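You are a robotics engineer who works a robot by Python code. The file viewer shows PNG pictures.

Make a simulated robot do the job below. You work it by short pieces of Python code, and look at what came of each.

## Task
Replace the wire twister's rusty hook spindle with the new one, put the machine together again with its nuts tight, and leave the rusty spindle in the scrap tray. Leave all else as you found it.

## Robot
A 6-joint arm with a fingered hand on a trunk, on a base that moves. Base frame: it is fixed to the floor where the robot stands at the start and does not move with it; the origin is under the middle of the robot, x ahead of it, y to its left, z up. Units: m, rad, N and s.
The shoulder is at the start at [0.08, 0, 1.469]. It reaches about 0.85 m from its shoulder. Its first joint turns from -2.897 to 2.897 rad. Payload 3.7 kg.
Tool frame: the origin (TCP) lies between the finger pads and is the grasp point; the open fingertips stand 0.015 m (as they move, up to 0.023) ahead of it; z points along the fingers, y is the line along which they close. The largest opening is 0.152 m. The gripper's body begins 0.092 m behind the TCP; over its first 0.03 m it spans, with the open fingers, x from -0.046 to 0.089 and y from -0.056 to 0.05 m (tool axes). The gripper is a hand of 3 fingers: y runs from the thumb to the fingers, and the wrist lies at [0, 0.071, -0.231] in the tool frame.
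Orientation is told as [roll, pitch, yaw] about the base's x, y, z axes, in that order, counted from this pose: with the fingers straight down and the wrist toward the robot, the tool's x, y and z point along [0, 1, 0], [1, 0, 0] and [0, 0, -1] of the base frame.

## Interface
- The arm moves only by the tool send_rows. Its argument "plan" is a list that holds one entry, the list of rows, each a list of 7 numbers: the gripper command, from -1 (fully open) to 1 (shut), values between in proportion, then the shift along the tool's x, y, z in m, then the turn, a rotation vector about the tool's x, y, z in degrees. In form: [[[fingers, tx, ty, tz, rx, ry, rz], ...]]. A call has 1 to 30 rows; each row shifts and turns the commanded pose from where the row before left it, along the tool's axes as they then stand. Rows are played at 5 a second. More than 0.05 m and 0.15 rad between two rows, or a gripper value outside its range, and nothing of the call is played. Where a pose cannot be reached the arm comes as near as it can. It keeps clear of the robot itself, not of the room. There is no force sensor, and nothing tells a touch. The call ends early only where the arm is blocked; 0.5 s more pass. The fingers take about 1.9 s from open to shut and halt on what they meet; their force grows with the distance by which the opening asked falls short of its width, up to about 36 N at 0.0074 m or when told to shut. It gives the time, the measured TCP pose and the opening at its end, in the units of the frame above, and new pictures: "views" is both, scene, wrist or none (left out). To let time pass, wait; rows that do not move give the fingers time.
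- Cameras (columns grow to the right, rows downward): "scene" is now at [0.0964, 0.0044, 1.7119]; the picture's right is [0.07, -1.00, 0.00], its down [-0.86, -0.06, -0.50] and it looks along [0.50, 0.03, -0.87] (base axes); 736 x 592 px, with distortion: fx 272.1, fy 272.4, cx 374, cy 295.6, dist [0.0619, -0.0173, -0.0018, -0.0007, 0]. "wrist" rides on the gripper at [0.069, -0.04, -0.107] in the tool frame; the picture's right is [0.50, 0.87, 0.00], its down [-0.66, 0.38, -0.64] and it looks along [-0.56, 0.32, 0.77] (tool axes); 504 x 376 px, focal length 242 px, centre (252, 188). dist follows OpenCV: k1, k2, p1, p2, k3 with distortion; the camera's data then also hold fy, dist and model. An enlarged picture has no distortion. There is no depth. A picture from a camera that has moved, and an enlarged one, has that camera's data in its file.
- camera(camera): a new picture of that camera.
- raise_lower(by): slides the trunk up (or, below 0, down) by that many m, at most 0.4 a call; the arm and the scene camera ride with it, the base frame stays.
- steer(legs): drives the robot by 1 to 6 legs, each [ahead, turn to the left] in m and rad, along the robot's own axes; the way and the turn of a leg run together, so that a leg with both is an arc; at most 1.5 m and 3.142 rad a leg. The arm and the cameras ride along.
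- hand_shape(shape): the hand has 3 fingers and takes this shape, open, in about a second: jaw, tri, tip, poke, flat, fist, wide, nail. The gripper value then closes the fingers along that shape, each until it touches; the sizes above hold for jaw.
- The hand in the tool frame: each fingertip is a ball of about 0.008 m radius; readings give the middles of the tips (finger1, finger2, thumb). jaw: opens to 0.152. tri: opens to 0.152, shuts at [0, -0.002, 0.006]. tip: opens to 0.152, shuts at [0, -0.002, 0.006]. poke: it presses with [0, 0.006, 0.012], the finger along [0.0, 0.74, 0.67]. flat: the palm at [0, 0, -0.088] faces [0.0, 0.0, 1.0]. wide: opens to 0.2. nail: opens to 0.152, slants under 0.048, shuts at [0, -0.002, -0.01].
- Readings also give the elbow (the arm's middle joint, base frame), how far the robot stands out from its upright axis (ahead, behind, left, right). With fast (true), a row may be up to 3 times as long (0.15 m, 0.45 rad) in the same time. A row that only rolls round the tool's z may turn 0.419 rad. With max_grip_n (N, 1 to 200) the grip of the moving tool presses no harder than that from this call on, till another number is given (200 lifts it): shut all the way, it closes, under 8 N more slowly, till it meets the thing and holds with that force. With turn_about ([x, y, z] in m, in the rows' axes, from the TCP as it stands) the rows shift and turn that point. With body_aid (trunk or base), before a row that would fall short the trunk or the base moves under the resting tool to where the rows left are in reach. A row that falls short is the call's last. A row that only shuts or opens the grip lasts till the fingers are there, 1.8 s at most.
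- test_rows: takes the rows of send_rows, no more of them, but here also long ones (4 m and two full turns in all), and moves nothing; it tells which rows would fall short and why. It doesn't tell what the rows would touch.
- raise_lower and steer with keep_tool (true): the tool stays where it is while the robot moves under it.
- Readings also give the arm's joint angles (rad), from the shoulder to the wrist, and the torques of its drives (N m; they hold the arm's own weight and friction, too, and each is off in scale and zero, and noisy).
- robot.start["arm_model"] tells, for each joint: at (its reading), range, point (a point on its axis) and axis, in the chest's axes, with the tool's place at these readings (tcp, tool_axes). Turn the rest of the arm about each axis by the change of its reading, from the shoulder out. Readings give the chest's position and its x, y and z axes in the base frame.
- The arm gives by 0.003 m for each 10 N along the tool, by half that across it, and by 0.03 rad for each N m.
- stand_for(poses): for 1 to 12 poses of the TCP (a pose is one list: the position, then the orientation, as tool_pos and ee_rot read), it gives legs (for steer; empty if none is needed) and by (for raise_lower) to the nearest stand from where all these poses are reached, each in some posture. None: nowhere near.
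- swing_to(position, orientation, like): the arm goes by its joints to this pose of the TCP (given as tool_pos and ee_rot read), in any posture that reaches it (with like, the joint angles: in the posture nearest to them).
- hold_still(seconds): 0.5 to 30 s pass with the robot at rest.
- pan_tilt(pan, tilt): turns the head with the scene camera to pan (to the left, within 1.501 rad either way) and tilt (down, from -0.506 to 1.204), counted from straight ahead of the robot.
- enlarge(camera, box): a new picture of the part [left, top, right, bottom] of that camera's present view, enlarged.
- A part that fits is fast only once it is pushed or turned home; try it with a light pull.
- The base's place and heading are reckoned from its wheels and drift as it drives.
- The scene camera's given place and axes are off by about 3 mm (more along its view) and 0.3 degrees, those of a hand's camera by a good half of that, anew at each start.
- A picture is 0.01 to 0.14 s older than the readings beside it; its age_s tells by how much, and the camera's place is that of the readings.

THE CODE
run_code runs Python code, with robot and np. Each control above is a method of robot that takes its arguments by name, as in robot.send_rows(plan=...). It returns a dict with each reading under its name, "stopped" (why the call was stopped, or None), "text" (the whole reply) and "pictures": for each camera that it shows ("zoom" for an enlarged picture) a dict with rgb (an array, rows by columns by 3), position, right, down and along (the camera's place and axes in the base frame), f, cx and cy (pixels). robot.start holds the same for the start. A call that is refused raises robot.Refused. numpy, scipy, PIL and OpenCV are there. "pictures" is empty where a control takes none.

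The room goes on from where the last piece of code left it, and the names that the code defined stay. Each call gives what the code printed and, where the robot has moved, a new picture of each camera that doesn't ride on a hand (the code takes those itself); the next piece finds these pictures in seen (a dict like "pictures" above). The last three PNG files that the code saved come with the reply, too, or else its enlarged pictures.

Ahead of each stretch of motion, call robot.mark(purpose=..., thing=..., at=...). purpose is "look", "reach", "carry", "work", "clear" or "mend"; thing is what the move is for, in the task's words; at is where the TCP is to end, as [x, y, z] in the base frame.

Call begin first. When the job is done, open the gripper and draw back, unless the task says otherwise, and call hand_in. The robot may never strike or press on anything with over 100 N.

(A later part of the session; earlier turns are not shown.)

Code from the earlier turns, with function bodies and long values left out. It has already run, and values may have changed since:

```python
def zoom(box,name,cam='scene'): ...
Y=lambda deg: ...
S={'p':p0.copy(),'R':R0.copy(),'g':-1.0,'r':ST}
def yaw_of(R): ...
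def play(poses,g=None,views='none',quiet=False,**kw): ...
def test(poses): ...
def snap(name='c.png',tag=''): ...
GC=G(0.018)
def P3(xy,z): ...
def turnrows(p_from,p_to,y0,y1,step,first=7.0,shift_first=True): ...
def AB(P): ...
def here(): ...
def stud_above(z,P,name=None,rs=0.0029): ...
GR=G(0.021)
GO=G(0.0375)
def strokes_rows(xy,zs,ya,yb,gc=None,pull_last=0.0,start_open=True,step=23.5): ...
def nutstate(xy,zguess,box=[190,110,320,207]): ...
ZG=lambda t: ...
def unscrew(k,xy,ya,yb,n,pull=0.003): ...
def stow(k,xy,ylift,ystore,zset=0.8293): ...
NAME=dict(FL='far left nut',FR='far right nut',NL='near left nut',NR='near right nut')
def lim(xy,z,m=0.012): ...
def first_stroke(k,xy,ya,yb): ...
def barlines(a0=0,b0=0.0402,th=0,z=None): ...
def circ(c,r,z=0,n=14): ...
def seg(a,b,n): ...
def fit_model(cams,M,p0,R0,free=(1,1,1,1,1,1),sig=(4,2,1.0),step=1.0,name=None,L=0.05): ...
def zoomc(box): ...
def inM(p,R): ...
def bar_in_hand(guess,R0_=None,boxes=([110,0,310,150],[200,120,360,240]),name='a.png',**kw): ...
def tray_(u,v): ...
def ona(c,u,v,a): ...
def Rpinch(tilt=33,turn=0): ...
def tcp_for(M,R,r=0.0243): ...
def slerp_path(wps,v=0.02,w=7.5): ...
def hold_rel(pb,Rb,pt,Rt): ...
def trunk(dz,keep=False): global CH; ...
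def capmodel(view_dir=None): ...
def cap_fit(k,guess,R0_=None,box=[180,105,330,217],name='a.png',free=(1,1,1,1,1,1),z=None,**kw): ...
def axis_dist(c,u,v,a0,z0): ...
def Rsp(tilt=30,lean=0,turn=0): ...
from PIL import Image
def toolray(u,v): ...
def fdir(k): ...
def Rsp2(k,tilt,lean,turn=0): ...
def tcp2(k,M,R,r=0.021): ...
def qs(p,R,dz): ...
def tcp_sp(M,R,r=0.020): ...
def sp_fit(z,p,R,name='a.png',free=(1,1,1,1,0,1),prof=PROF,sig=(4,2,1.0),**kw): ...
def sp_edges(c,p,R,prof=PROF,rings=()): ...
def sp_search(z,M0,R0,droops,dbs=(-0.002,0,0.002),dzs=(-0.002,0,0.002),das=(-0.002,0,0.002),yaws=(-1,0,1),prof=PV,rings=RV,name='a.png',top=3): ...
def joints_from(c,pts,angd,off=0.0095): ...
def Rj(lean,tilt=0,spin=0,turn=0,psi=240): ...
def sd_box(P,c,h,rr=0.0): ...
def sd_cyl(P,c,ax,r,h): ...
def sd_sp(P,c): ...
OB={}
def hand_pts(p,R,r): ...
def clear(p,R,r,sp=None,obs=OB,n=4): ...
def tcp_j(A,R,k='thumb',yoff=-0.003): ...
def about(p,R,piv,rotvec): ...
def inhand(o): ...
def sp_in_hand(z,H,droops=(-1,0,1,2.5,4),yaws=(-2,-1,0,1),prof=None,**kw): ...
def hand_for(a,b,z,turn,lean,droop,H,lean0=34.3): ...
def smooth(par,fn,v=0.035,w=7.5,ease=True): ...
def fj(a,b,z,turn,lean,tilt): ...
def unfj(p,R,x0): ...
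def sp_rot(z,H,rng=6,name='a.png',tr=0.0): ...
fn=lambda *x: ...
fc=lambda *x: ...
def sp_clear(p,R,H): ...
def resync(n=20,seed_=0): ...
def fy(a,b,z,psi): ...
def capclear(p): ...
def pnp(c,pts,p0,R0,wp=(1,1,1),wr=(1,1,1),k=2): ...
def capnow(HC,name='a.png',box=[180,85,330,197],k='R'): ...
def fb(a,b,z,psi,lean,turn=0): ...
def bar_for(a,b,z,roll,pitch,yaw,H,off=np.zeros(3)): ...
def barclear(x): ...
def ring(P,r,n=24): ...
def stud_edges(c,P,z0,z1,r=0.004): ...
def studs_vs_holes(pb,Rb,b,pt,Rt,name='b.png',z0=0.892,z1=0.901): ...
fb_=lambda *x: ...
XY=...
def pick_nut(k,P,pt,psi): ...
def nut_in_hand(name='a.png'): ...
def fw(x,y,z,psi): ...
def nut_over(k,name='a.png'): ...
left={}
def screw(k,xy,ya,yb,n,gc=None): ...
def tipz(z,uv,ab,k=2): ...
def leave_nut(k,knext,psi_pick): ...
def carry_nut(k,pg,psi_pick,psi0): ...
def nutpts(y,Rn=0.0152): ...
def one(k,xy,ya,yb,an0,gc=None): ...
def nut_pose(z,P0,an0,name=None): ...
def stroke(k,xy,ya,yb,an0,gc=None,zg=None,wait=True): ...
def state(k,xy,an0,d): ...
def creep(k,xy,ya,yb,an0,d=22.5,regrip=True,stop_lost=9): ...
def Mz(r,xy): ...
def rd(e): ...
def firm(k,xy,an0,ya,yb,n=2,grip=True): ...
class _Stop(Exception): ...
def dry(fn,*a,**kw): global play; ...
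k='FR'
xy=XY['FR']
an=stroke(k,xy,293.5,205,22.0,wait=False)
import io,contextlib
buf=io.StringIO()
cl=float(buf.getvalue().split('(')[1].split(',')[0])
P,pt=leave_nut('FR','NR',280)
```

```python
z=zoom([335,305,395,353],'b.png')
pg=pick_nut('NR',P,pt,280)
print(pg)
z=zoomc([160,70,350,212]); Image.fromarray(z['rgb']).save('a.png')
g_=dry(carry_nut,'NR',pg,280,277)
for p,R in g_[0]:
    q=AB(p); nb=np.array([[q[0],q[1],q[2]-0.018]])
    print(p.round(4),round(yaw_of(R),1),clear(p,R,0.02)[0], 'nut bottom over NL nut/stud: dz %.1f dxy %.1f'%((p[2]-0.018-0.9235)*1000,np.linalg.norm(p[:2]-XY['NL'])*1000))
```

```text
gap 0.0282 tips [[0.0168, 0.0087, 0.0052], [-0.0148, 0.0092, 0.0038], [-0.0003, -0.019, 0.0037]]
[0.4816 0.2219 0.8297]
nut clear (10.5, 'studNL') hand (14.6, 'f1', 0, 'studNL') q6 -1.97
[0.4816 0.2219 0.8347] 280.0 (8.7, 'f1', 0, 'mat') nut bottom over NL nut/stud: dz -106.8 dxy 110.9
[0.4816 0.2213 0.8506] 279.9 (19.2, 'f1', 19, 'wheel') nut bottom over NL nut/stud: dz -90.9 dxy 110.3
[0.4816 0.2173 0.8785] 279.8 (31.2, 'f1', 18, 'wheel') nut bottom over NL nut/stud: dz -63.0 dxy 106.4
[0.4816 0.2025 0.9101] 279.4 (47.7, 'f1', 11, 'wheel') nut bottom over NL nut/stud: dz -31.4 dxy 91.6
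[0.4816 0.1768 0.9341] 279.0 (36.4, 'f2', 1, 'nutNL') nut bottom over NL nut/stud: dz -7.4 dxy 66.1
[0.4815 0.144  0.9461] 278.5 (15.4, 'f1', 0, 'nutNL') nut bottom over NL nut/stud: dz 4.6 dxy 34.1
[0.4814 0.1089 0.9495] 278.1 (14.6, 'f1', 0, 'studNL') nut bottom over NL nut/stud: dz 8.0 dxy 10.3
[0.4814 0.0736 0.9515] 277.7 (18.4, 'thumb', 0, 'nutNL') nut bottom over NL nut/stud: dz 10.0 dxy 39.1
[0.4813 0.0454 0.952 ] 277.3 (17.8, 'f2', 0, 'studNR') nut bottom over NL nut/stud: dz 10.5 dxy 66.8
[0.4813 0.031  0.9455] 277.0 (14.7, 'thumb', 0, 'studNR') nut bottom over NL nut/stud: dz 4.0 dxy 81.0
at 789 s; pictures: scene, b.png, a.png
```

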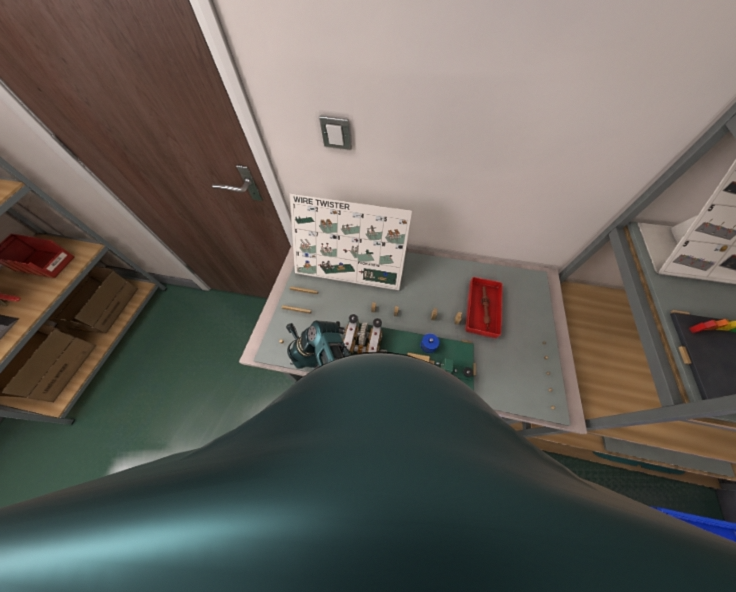

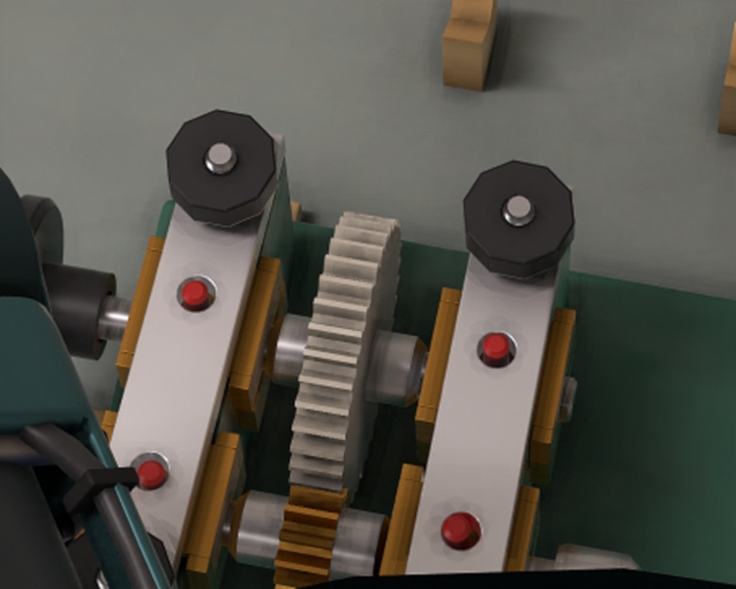

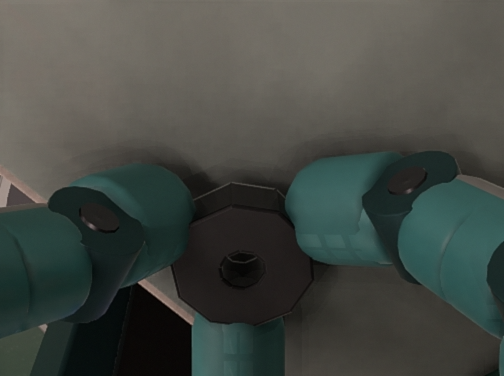

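```python
k='NR'; xy=XY[k]
par=[(pg[0],pg[1],pg[2],280),(pg[0],pg[1],pg[2]+0.006,280),(pg[0],pg[1]-0.003,0.885,279.7),(pg[0],0.198,0.935,279),(pg[0]-0.002,0.160,0.957,278),(pg[0]-0.003,0.110,0.960,277),(xy[0]-0.001,0.060,0.956,276),(xy[0],xy[1]+0.006,0.951,276),(xy[0],xy[1],0.9455,276.5)]
Pp,pt_=smooth(par,fw,v=0.036,w=8)
for p,R in Pp: print(p.round(4),round(yaw_of(R),1),clear(p,R,0.02)[0],'dz %.1f dxy %.1f'%((p[2]-0.018-0.9235)*1000,np.linalg.norm(p[:2]-XY['NL'])*1000))
t=test(Pp); print(t[:200]); assert t.startswith('every')
robot.mark(purpose='carry',thing=NAME[k],at=[float(xy[0]),float(xy[1]),0.9265])
r=play(Pp,g=GR)
P,Ps,pt=nut_over(k)[:3]
print(P,Ps,pt)
```

```text
[0.4816 0.2218 0.8449] 280.0 (18.1, 'f1', 19, 'wheel') dz -96.6 dxy 110.8
[0.4816 0.2202 0.8719] 279.8 (27.7, 'f1', 19, 'wheel') dz -69.6 dxy 109.2
[0.4816 0.2142 0.905 ] 279.5 (46.0, 'f1', 12, 'wheel') dz -36.5 dxy 103.2
[0.4816 0.1983 0.9347] 279.0 (55.5, 'f2', 4, 'nutNL') dz -6.8 dxy 87.4
[0.4802 0.171  0.954 ] 278.3 (39.2, 'f1', 0, 'nutNL') dz 12.5 dxy 60.6
[0.479  0.1377 0.959 ] 277.5 (25.4, 'f1', 0, 'nutNL') dz 17.5 dxy 29.1
[0.4787 0.104  0.9599] 276.9 (25.3, 'f1', 0, 'studNL') dz 18.4 dxy 14.7
[0.4799 0.0703 0.9572] 276.1 (24.8, 'thumb', 0, 'nutNL') dz 15.7 dxy 42.7
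[0.4811 0.0436 0.9532] 276.0 (19.1, 'f2', 0, 'studNR') dz 11.7 dxy 68.5
[0.4813 0.031  0.9455] 276.5 (14.7, 'thumb', 0, 'studNR') dz 4.0 dxy 81.0
every row is in reach
fingertips at the last pose, as now bent (base frame): [[0.499, 0.022, 0.94], [0.467, 0.019, 0.941], [0.479, 0.049, 0.941]]
t 791.7 pos [0.481  0.0298 0.945 ] rpy [  0.29   0.06 -83.25] yaw 276.75 gap 0.0282 stop None
   cmd-meas mm [0.3 1.2 0.5] deg [-0.09  0.28 -0.25] tips [[0.0177, 0.0102, 0.005], [-0.0148, 0.0092, 0.0038], [-0.0002, -0.0185, 0.0041]] chest [0.1366, -0.0007, 1.4751]
   q [0.143, -0.059, 0.0, 1.925, 0.737, -1.96, 1.566] tq [-0.52, 4.19, 0.81, 5.12, 0.45, -0.03, -0.04]
nut-tool [ 0.8 -1.5 -1.8] ang 9.9 | stud sideways from model 0.4 score 0.2 | stud-nut: sideways -1.8 along 0.6 xy [-0.6  1.8]
[0.4821 0.0288 0.9435] [0.4815 0.0307 0.9037] [0.4813 0.0303 0.9453]
at 792 s; pictures: scene, a.png
```

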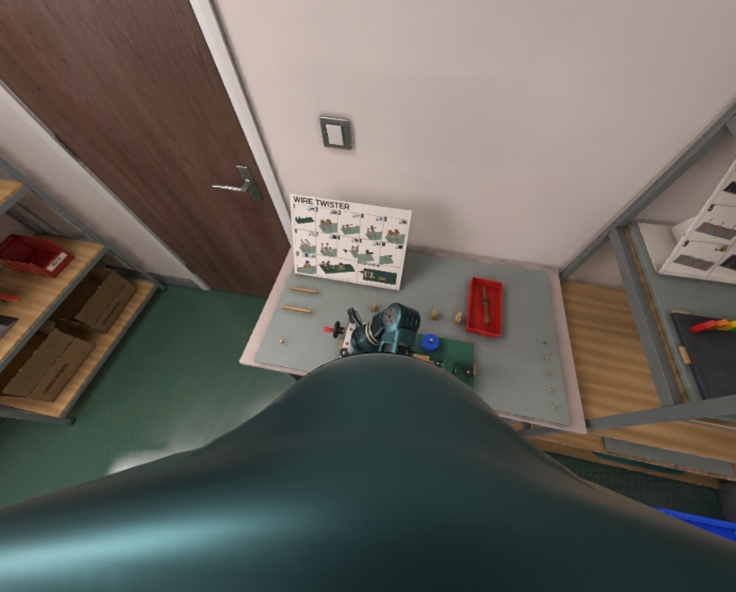

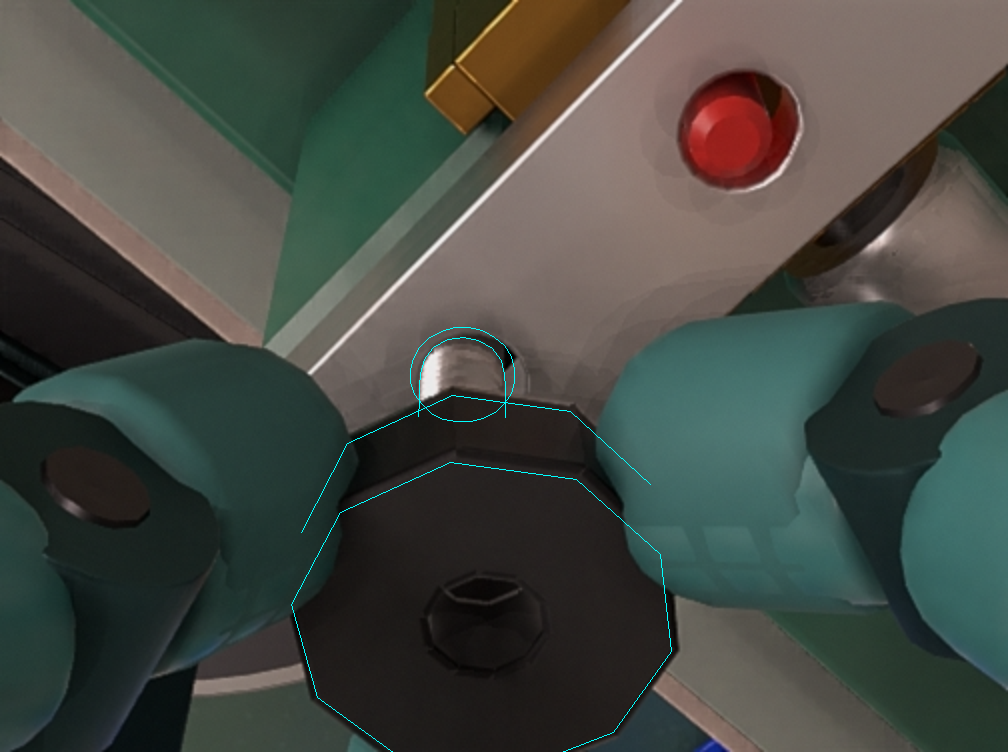

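```python
c=xy+np.array([-0.0006,0.0014])
robot.mark(purpose='carry',thing=NAME[k],at=[float(c[0]),float(c[1]),0.927])
rows=[(P3(c,0.9440),Y(276.8)),(P3(c,0.9410),Y(277.3)),(P3(c,0.9365),Y(278.5)),(P3(c,0.931),Y(280)),(P3(c,0.9265),Y(281.5))]
t=test(rows); print(t[:50]); assert t.startswith('every')
r=play(rows,g=GR)
o=nutstate(xy,0.925)
Image.fromarray([x for x in o if isinstance(x,dict)][0]['rgb']).save('a.png')
print(lim(xy,0.9255),lim(xy,0.9225))
```

```text
every row is in reach
fingertips at the last pose,
t 793.2 pos [0.4792 0.0316 0.9265] rpy [  0.11  -0.11 -78.21] yaw 281.79 gap 0.0283 stop None
   cmd-meas mm [1.5 0.8 0. ] deg [ 0.09  0.14 -0.29] tips [[0.0171, 0.0104, 0.0052], [-0.0148, 0.0092, 0.0038], [-0.0002, -0.0185, 0.0041]] chest [0.1363, -0.0006, 1.4751]
   q [0.134, -0.052, 0.0, 1.848, 0.712, -1.958, 1.454] tq [-0.4, 5.31, 0.85, 4.98, 0.52, -0.08, -0.12]
t 793.2 nut [0.4826 0.032  0.9282] ang 16.0 stud above -3.5 -0.3 | cmd-meas [1.5 0.8 0. ] gap 0.0283 tq [-0.4, 5.31, 0.85, 4.98, 0.52, -0.08, -0.12]
(np.float64(192.5), np.float64(285.0)) (np.float64(192.5), np.float64(286.0))
at 793 s; pictures: scene, a.png
```

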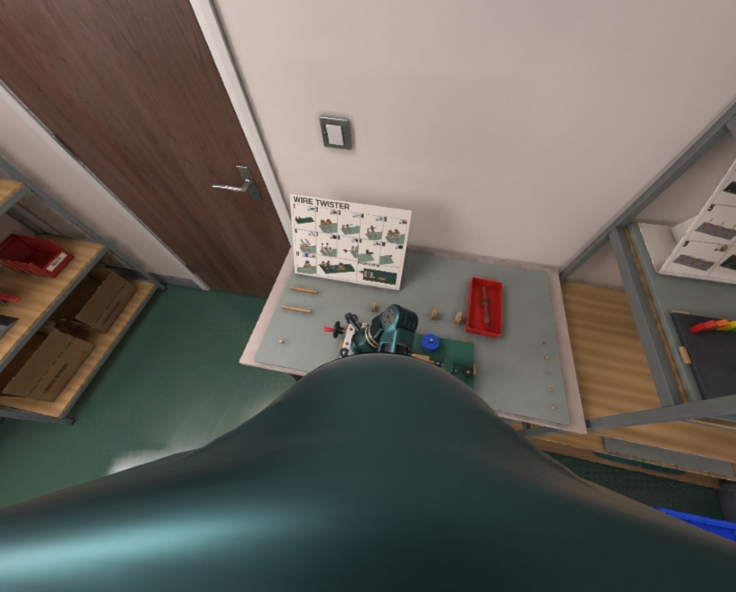

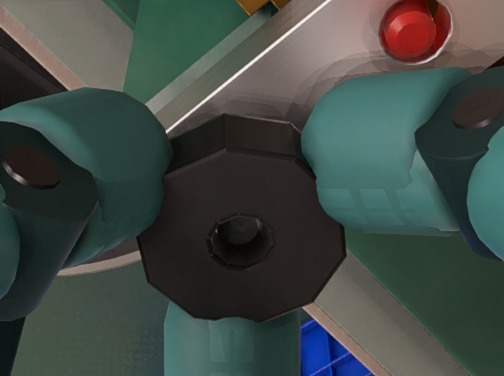

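```python
robot.mark(purpose='work',thing=NAME[k],at=[float(xy[0]),float(xy[1]),0.9225])
rows=turnrows(S['p'],P3(xy,0.9243),281.5,194.5,21,first=8)
t=test(rows); print(t[:50]); assert t.startswith('every')
r=play(rows,g=GR,quiet=True)
left[k]=1436
an=state(k,xy,16.0,87); print(an)
```

```text
every row is in reach
fingertips at the last pose,
t 794.7 nut [0.4809 0.0317 0.9247] ang 35.7 stud above -1.7 0 | cmd-meas [ 0.4 -2.4  1.1] gap 0.0282 tq [1.15, 3.15, 0.79, 6.46, -1.55, 0.76, -0.59]
    left 1348  lost mod 36: -1.3  yaw lag 0.37  tq7 -0.59  stop None
(np.float64(35.66472043218626), np.float64(-1.7), np.float64(-1.3352795678137426), np.float64(0.3735634432967174))
at 795 s; pictures: scene, a.png
```

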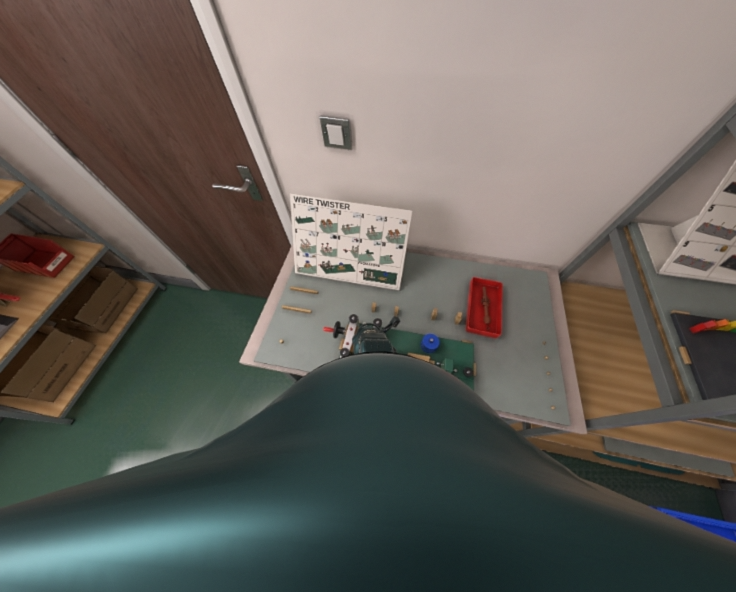

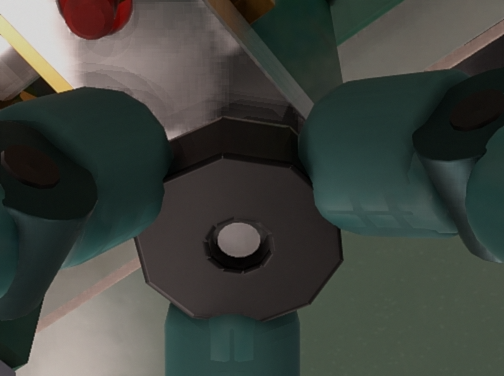

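```python
print(screw(k,xy,283.5,194.5,8))
```

```text
NR left 1170 t 802.6 nut [0.4813 0.0314 0.9246] ang 32.4 stud above -1.4 0 | cmd-meas [2.4 1.3 1.5] gap 0.029 tq [-1.04, 4.08, 0.83, 7.48, 0.47, 1.57, 0.08]
NR left 992 t 810.9 nut [0.4813 0.0308 0.9246] ang 0.9 stud above -0.8 0 | cmd-meas [0.3 0.3 0.8] gap 0.0259 tq [0.3, 5.27, 0.79, 8.66, -0.66, 1.88, -0.41]
NR left 814 t 819.8 nut [0.4814 0.0306 0.9234] ang 6.1 stud above -0.2 0 | cmd-meas [0.5 0.4 0.7] gap 0.0268 tq [0.85, 5.33, 0.8, 7.46, -0.27, 1.56, -0.36]
NR left 636 t 828.7 nut [0.481  0.0315 0.9229] ang 6.0 stud above 0.4 0 | cmd-meas [1.7 0.  1.4] gap 0.028 tq [-0.34, 5.03, 0.78, 8.22, -0.17, 1.89, -0.18]
(array([0.481 , 0.0315, 0.9229]), np.float64(6.011731305054224), np.float64(0.4))
at 829 s; pictures: scene, a.png
```

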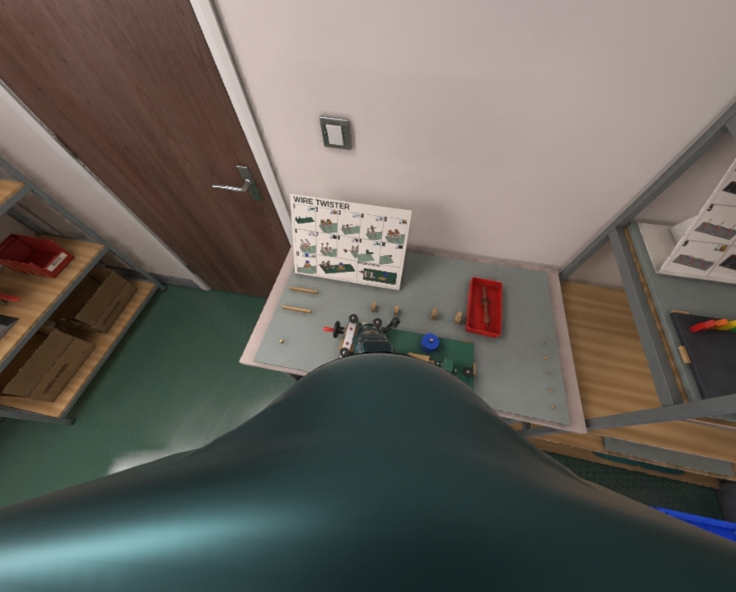

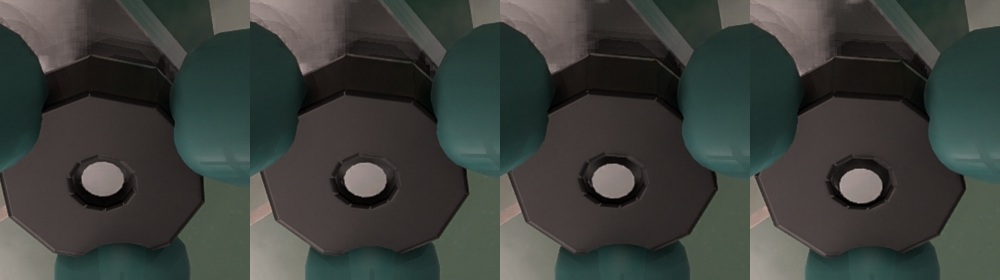

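```python
left[k]=715
print(screw(k,xy,283.5,194.5,8))
print(Mz(S['r'],xy)[:2])
```

```text
NR left 537 t 837.4 nut [0.4821 0.0316 0.9227] ang 5.7 stud above 1.0 0 | cmd-meas [ 0.1 -0.9  0.8] gap 0.0281 tq [-0.36, 5.01, 0.86, 7.97, -0.2, 1.92, -0.19]
NR left 359 t 845.3 nut [0.481  0.0305 0.9213] ang 17.8 stud above 1.6 0 | cmd-meas [ 0.8 -0.3  1.9] gap 0.0284 tq [0.16, 3.85, 0.75, 7.96, -0.66, 1.39, -0.3]
NR left 181 t 853.2 nut [0.4806 0.0316 0.9204] ang 30.6 stud above 2.1 0 | cmd-meas [0.8 0.6 2. ] gap 0.0283 tq [-1.43, 2.67, 0.81, 7.44, 0.61, 0.85, 0.15]
NR left 3 t 862.1 nut [0.4813 0.0305 0.9206] ang 33.6 stud above 2.8 0 | cmd-meas [-0.4  1.2  0.2] gap 0.0293 tq [-0.34, 1.53, 0.82, 6.68, 0.17, 0.33, -0.07]
(array([0.4813, 0.0305, 0.9206]), np.float64(33.63243804389679), np.float64(2.8))
(0.06249339666713908, np.float64(194.93085922280986))
at 862 s; pictures: scene, a.png
```

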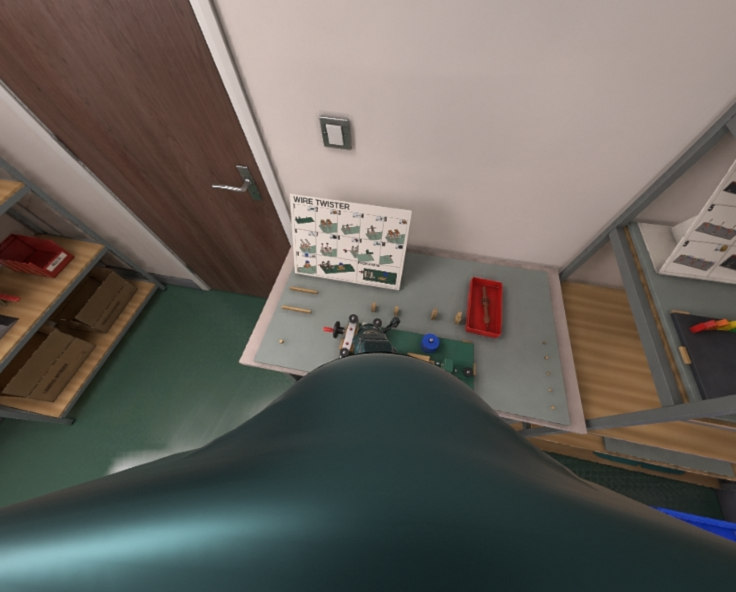

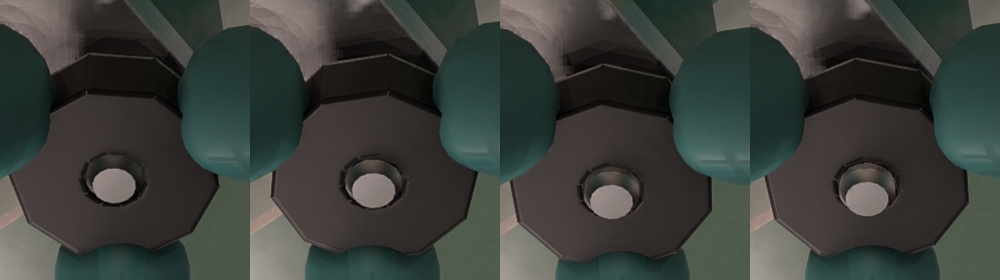

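```python
left[k]=30; a0=33.6
for i in range(3):
    an=stroke(k,xy,283.5,194.5,a0,gc=GC,zg=0.9224); a0=an[0]
    off=np.linalg.norm((S['p']-np.array(S['r']['tool_pos']))[:2])*1000
    print('   Mz %.2f side off %.1f'%(Mz(S['r'],xy)[0],off))
    if an[3]>1.3 or off>4: break
```

```text
t 867.5 nut [0.4809 0.0319 0.9192] ang 16.1 stud above 3.1 0 | cmd-meas [ 0.5 -0.1  1.5] gap 0.0261 tq [0.42, 2.37, 0.76, 7.44, -0.26, 0.57, -0.15]
    left -60  lost mod 36: -0.5  yaw lag 0.43  tq7 -0.15  stop None
   Mz 0.13 side off 0.5
t 872.3 nut [0.4809 0.0311 0.9189] ang 14.6 stud above 3.2 0 | cmd-meas [ 2.  -0.4  1.2] gap 0.0261 tq [1.53, 4.97, 0.81, 7.69, -0.65, 1.95, 0.1]
    left -133  lost mod 36: 15.6  yaw lag 0.95  tq7 0.10  stop None
   Mz 0.69 side off 2.0
t 877.0 nut [0.4811 0.0312 0.9198] ang 2.8 stud above 3.3 0 | cmd-meas [-2.5  3.9 -1.7] gap 0.0257 tq [-1.11, 1.27, 0.78, 6.34, 1.14, 0.07, 1.3]
    left -217  lost mod 36: 5.2  yaw lag 2.55  tq7 1.30  stop None
   Mz 1.42 side off 4.6
at 877 s; pictures: scene, a.png
```

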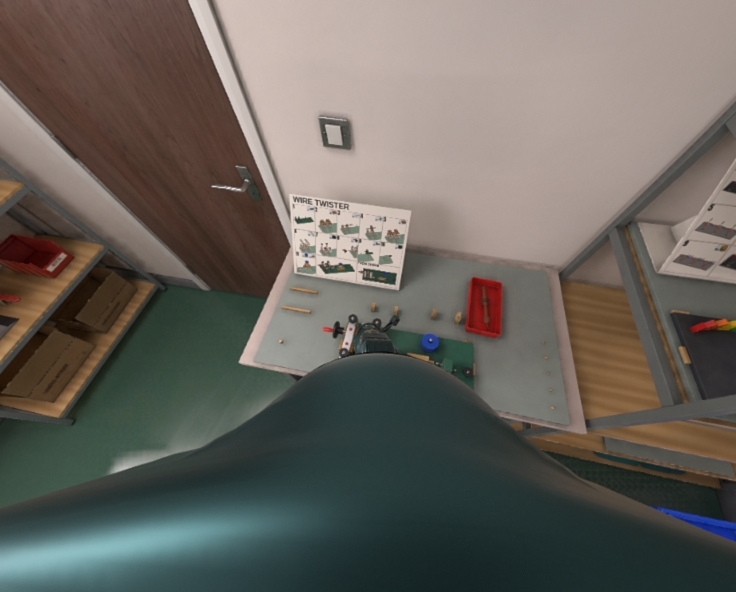

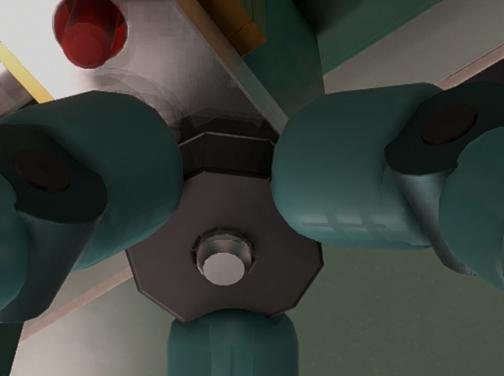

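```python
OB['nutNR']=lambda P: sd_cyl(P,[-0.0583,-0.0402,0.912],2,0.015,0.008)
a=XY['NR']; b=XY['FR']; y0=yaw_of(S['R']); u=(b-a)/np.linalg.norm(b-a); m_=(a+b)/2
par=[(a[0],a[1],0.9224,y0),(a[0],a[1],0.930,y0),(a[0],a[1],0.941,y0+4),(*(a+0.02*u),0.950,y0+22),(*m_,0.952,243),(*(b-0.02*u),0.950,270),(b[0],b[1],0.941,287),(b[0],b[1],0.930,291),(b[0],b[1],0.9224,293)]
Pp,pt=smooth(par,fw,v=0.03,w=8.2)
print(len(Pp),[clear(p,R,0.027)[0][0] for p,R in Pp])
t=test(Pp); print(t[:60]); assert t.startswith('every')
robot.mark(purpose='clear',thing='near right nut',at=[float(a[0]),float(a[1]),0.941])
p0=(S['p'].copy(),S['R'].copy())
r=play([p0,p0]+Pp[:3],g=GO,quiet=True)
print(r['stopped'],r['finger_gap'],r['tool_pos'])
snap('b.png')
robot.mark(purpose='reach',thing='far right nut',at=[float(b[0]),float(b[1]),0.9224])
r=play(Pp[3:],g=GO,quiet=True)
print(r['stopped'],r['finger_gap'],r['tool_pos'],S['p'],yaw_of(S['R']))
k='FR'; xy=XY[k]
an=state(k,xy,8.7,0); print(an)
```

```text
14 [6.8, 12.8, 14.6, 13.6, 14.5, 18.1, 22.9, 23.1, 17.7, 14.9, 14.9, 13.3, 6.9, 3.5]
every row is in reach
fingertips at the last pose, as now be
None 0.0384 [0.4926, 0.0284, 0.9466]
pic 42 
None 0.0384 [0.5957, 0.0171, 0.9218] [0.5968 0.0166 0.9224] 293.0
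t 882.6 nut [0.5967 0.0176 0.9211] ang 8.0 stud above 3.4 0 | cmd-meas [ 1.1 -0.5  0.6] gap 0.0384 tq [-0.23, 10.43, 0.72, 4.76, 0.47, -0.42, -0.08]
    left 24  lost mod 36: -0.7  yaw lag 0.19  tq7 -0.08  stop None
(np.float64(7.957968244024433), np.float64(3.4), np.float64(-0.7420317559755674), np.float64(0.19312108774602166))
at 883 s; pictures: scene, b.png, a.png
```

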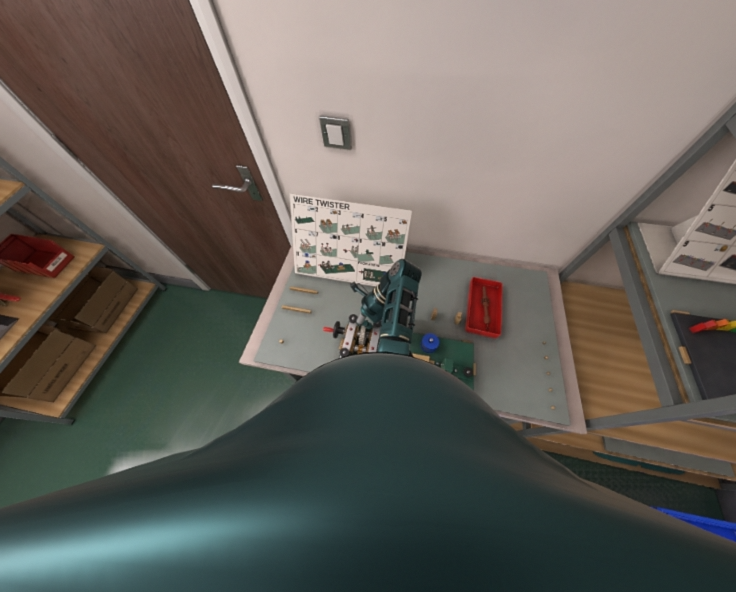

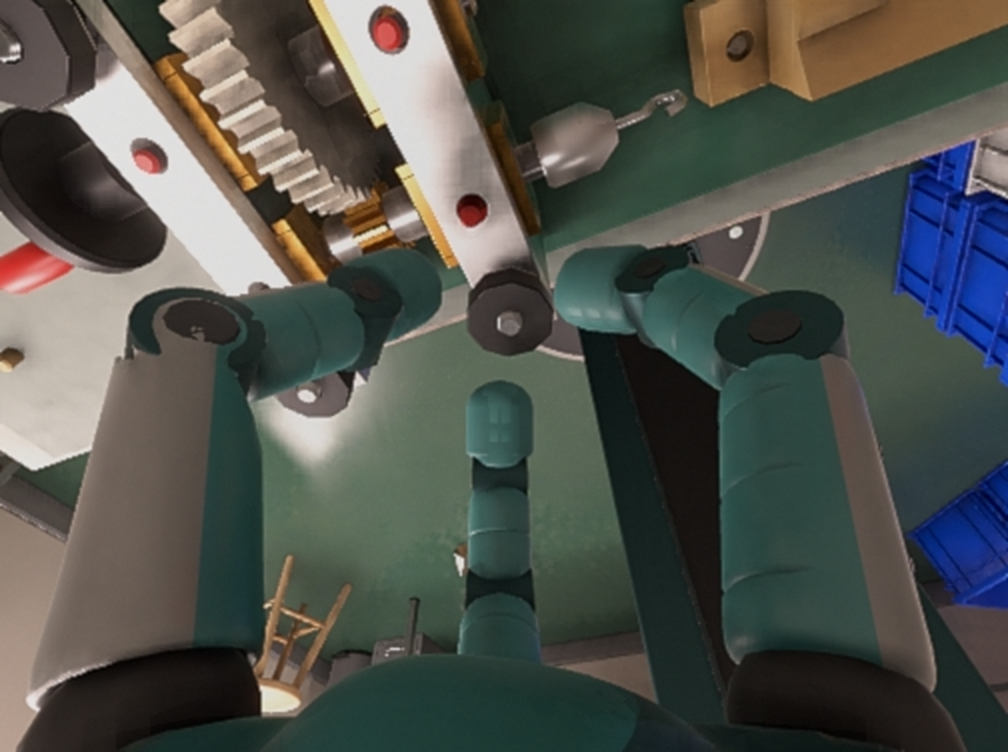

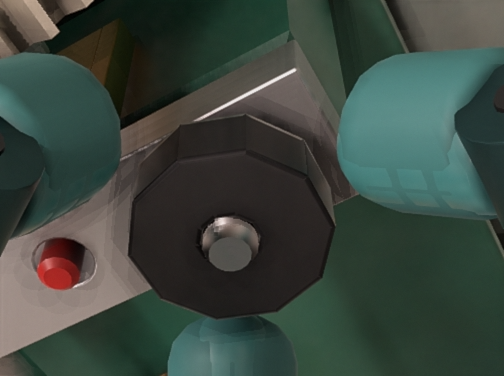

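```python
robot.mark(purpose='work',thing='far right nut',at=[float(xy[0]),float(xy[1]),0.9224])
an=firm(k,xy,8.0,293,192,n=1)
```

```text
t 884.6 nut [0.5963 0.017  0.919 ] ang 25.0 stud above 3.1 0 | cmd-meas [-0.7  0.9  2.9] gap 0.0302 tq [-1.44, 7.98, 0.82, 7.55, 0.75, 0.89, 0.62]
    left -67  lost mod 36: 10.0  yaw lag 0.87  tq7 0.62  stop None
   psi 192.0 Mz 0.71 side off 1.1
at 885 s; pictures: scene, a.png
```

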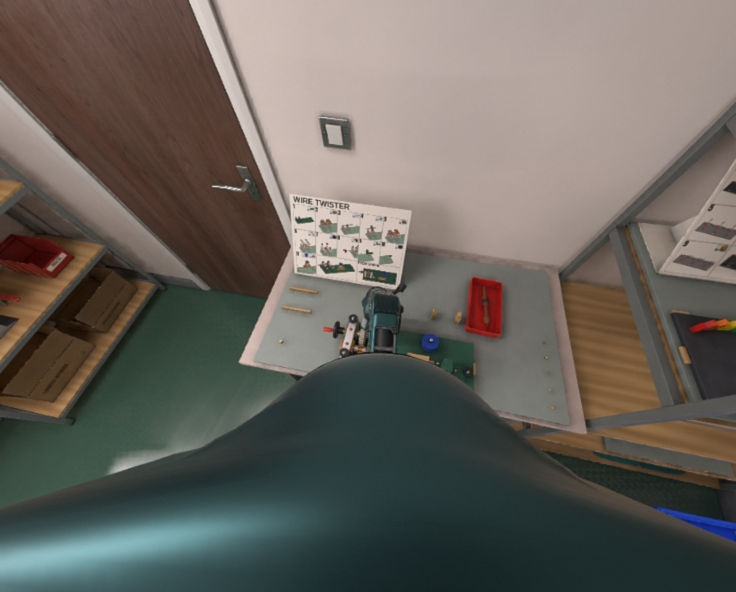

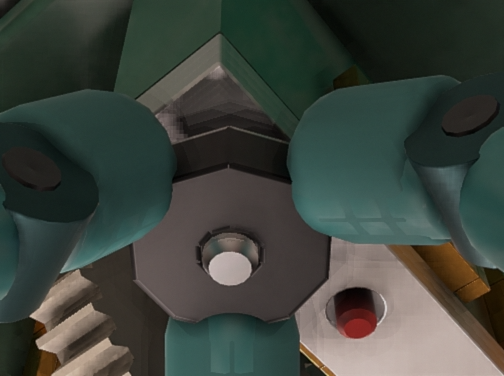

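```python
ps,gs=strokes_rows(xy,[0.9224],293,192,gc=GC)
ps=[ps[0]]+ps; gs=[gs[0]]+gs
i0=[i for i,g in enumerate(gs) if g==GC][0]
r=play(ps[:i0+1]+[(ps[i0][0],Y(270)),(ps[i0][0],Y(247))],g=gs[:i0+1]+[GC,GC],quiet=True)
an=state(k,xy,25.0,46); off=np.linalg.norm((S['p']-np.array(r['tool_pos']))[:2])*1000
print('Mz %.2f side off %.1f'%(Mz(S['r'],xy)[0],off))
```

```text
t 888.7 nut [0.5965 0.0158 0.9198] ang 0.1 stud above 3.2 0 | cmd-meas [-1.4  1.7  1.3] gap 0.0309 tq [-0.99, 8.22, 0.87, 5.96, 1.7, -0.12, 0.81]
    left -128  lost mod 36: -14.9  yaw lag 1.10  tq7 0.81  stop None
Mz 0.32 side off 2.2
at 889 s; pictures: scene, a.png
```

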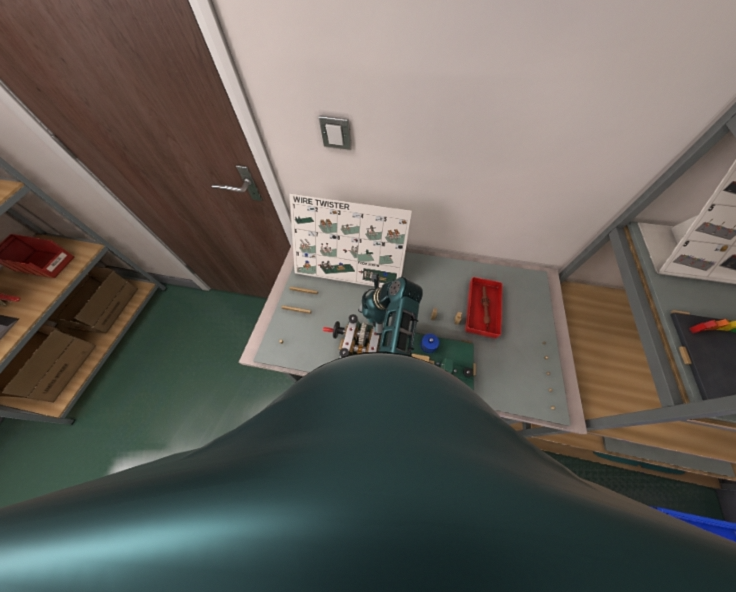

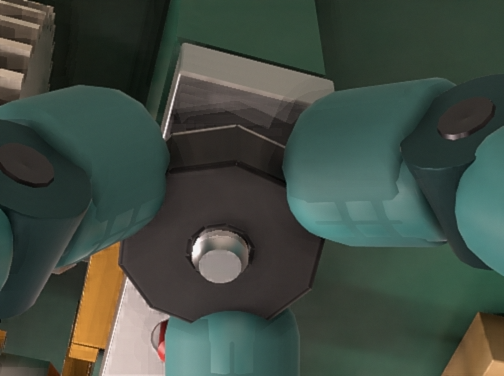

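```python
r=play([(S['p'].copy(),Y(225))],g=GC,quiet=True)
an=state(k,xy,an[0],22); off=np.linalg.norm((S['p']-np.array(r['tool_pos']))[:2])*1000
print('Mz %.2f side off %.1f'%(Mz(S['r'],xy)[0],off))
```

```text
t 889.5 nut [0.5966 0.0157 0.9186] ang 22.8 stud above 3.4 0 | cmd-meas [1.6 3.1 1.9] gap 0.0313 tq [-1.77, 9.48, 0.81, 7.08, 1.53, 1.64, 0.61]
    left -141  lost mod 36: 8.7  yaw lag 1.79  tq7 0.61  stop None
Mz 0.97 side off 3.5
at 889 s; pictures: scene, a.png
```

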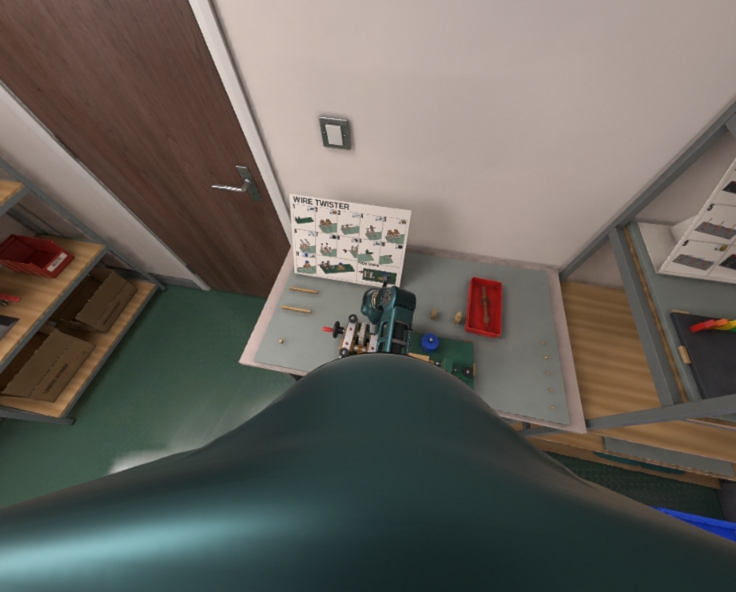

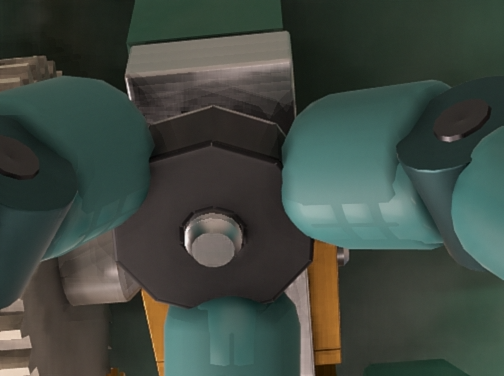

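```python
a=XY['FR']
for end in [(0.58,-0.12,1.05,205),(0.56,-0.14,1.05,200),(0.58,-0.10,1.03,205)]:
    par=[(a[0],a[1],0.9224,225),(a[0],a[1],0.932,225),(a[0],a[1]-0.002,0.958,224),(a[0]-0.005,a[1]-0.04,1.005,217),end]
    Pp,pt=smooth(par,fw,v=0.035,w=8)
    print(end,len(Pp),test(Pp)[:150])
```

```text
(0.58, -0.12, 1.05, 205) 8 every row is in reach
fingertips at the last pose, as now bent (base frame): [[0.58, -0.138, 1.046], [0.566, -0.111, 1.046], [0.599, -0.112, 1.046]]
(0.56, -0.14, 1.05, 200) 9 every row is in reach
fingertips at the last pose, as now bent (base frame): [[0.558, -0.157, 1.046], [0.547, -0.13, 1.046], [0.58, -0.133, 1.046]]
(0.58, -0.1, 1.03, 205) 7 every row is in reach
fingertips at the last pose, as now bent (base frame): [[0.579, -0.117, 1.026], [0.566, -0.091, 1.026], [0.599, -0.092, 1.026]]
at 889 s; pictures: scene
```

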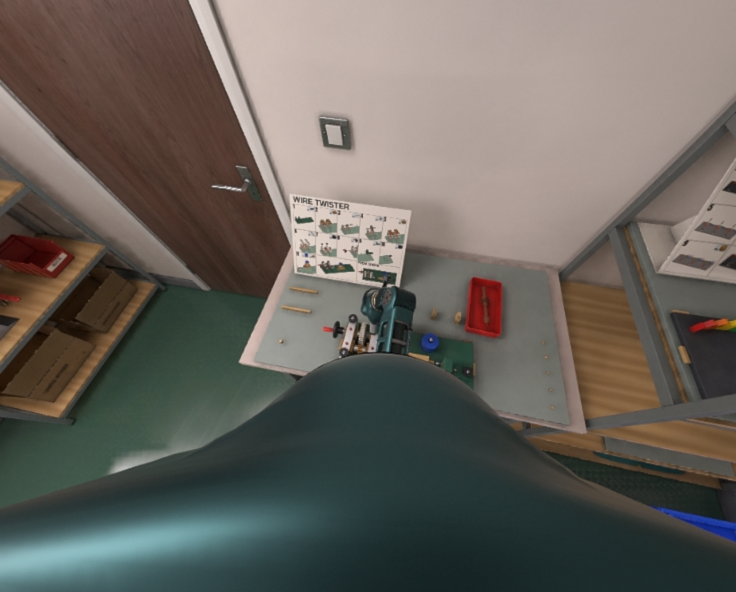

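```python
end=(0.58,-0.12,1.05,205)
par=[(a[0],a[1],0.9224,225),(a[0],a[1],0.932,225),(a[0],a[1]-0.002,0.958,224),(a[0]-0.005,a[1]-0.04,1.005,217),end]
Pp,pt=smooth(par,fw,v=0.035,w=8)
gs=[GO if p[2]<0.965 else -1.0 for p,R in Pp]
for (p,R),g in zip(Pp,gs): print(p.round(3),round(g,2),clear(p,R,0.027 if g>0 else 0.084)[0])
assert min(clear(p,R,0.027 if g>0 else 0.084)[0][0] for (p,R),g in zip(Pp,gs))>3
robot.mark(purpose='clear',thing='far right nut',at=[0.58,-0.12,1.05])
p0=(S['p'].copy(),S['R'].copy())
r=play([p0,p0]+Pp,g=[GO,GO]+gs)
snap('a.png')
z=zoom([315,300,405,372],'b.png')
```

```text
[0.597 0.017 0.937] 0.51 (7.8, 'f2', 0, 'nutFR')
[0.597 0.014 0.962] 0.51 (29.3, 'thumb', 0, 'nutFR')
[ 0.594 -0.004  0.988] -1.0 (57.1, 'f2', 0, 'nutNR')
[ 0.591 -0.028  1.008] -1.0 (78.5, 'f2', 0, 'nutNR')
[ 0.588 -0.054  1.025] -1.0 (100.0, 'f2', 0, 'nutNR')
[ 0.585 -0.082  1.039] -1.0 (103.7, 'thumb', 9, 'board')
[ 0.582 -0.106  1.047] -1.0 (102.7, 'thumb', 9, 'board')
[ 0.58 -0.12  1.05] -1.0 (105.2, 'thumb', 9, 'board')
t 892.5 pos [ 0.5798 -0.1215  1.0491] rpy [  -0.29    0.34 -154.76] yaw 205.24 gap 0.1499 stop None
   cmd-meas mm [0.2 1.5 0.9] deg [-0.41  0.19 -0.24] tips [[0.0727, 0.0423, 0.0062], [-0.0735, 0.0421, 0.0056], [-0.0005, -0.0845, 0.0062]] chest [0.1357, -0.001, 1.476]
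   q [0.473, 0.211, 0.0, 2.009, 0.548, -1.721, 2.454] tq [-0.85, 8.54, 0.83, 4.91, 0.3, 0.27, -0.12]
pic 43
at 893 s; pictures: scene, a.png, b.png
```

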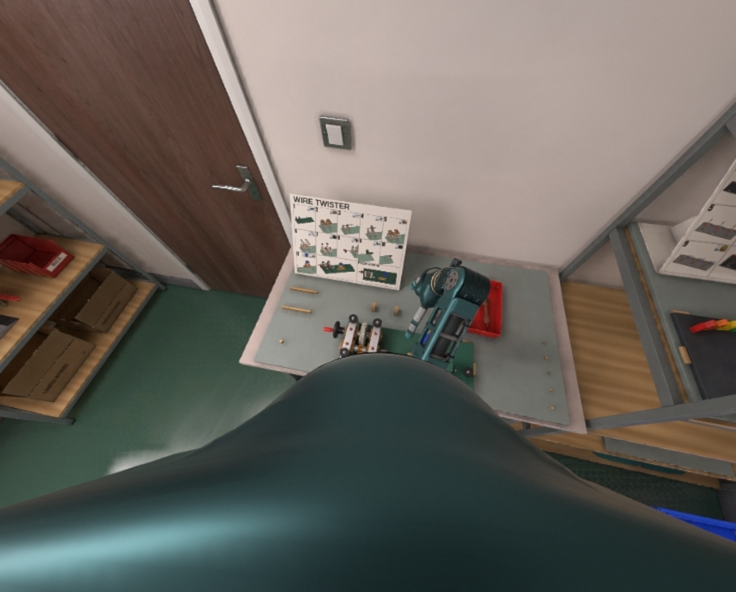

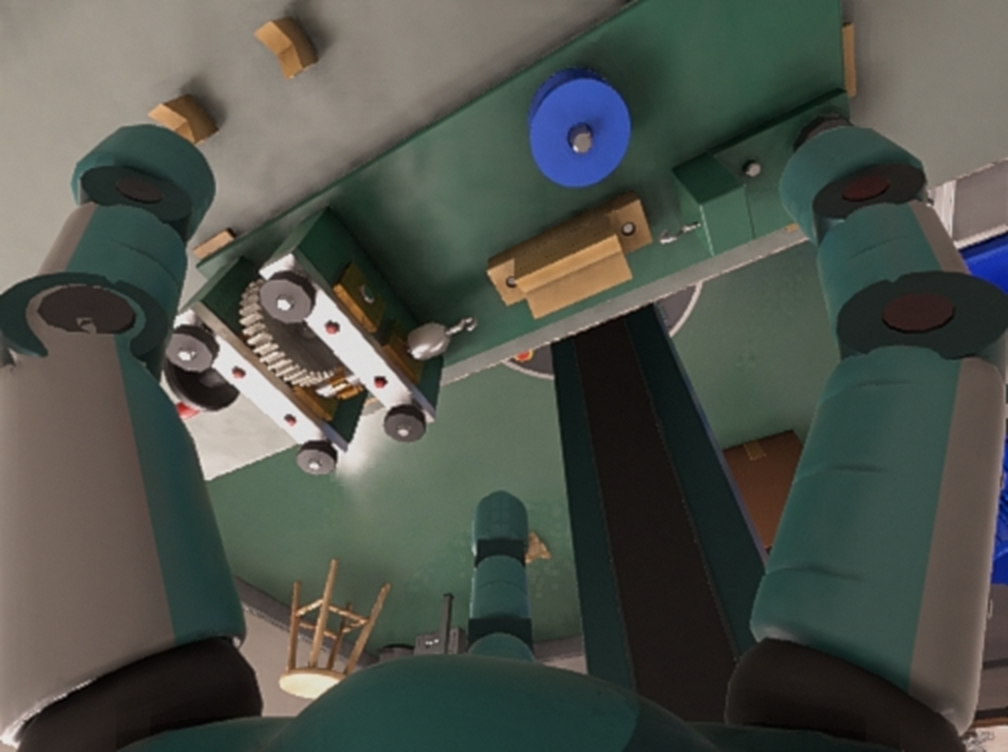

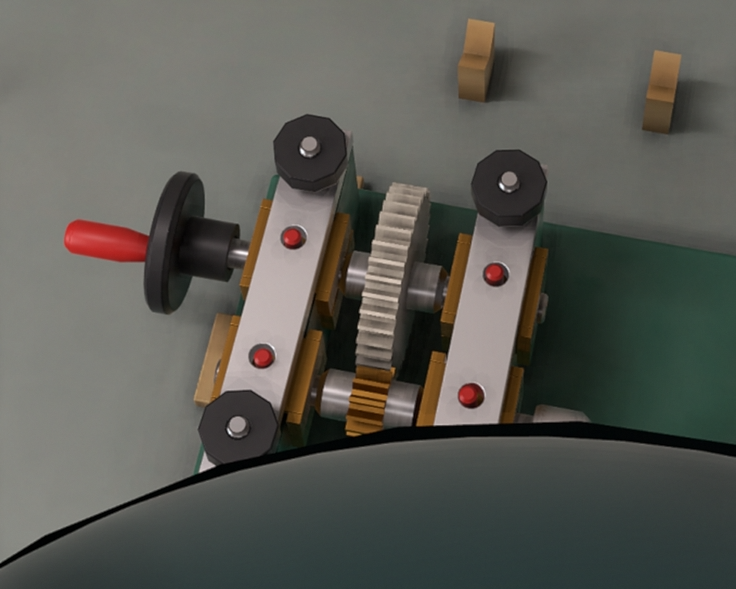

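```python
z=zoomc([75,95,255,245]); Image.fromarray(z['rgb']).resize((1008,int(1008*z['rgb'].shape[0]/z['rgb'].shape[1])),Image.LANCZOS).save('a.png')
z=zoom([285,188,415,292],'b.png')
z=zoom([235,245,595,440],'c.png')
```

```text
at 893 s; pictures: a.png, b.png, c.png
```

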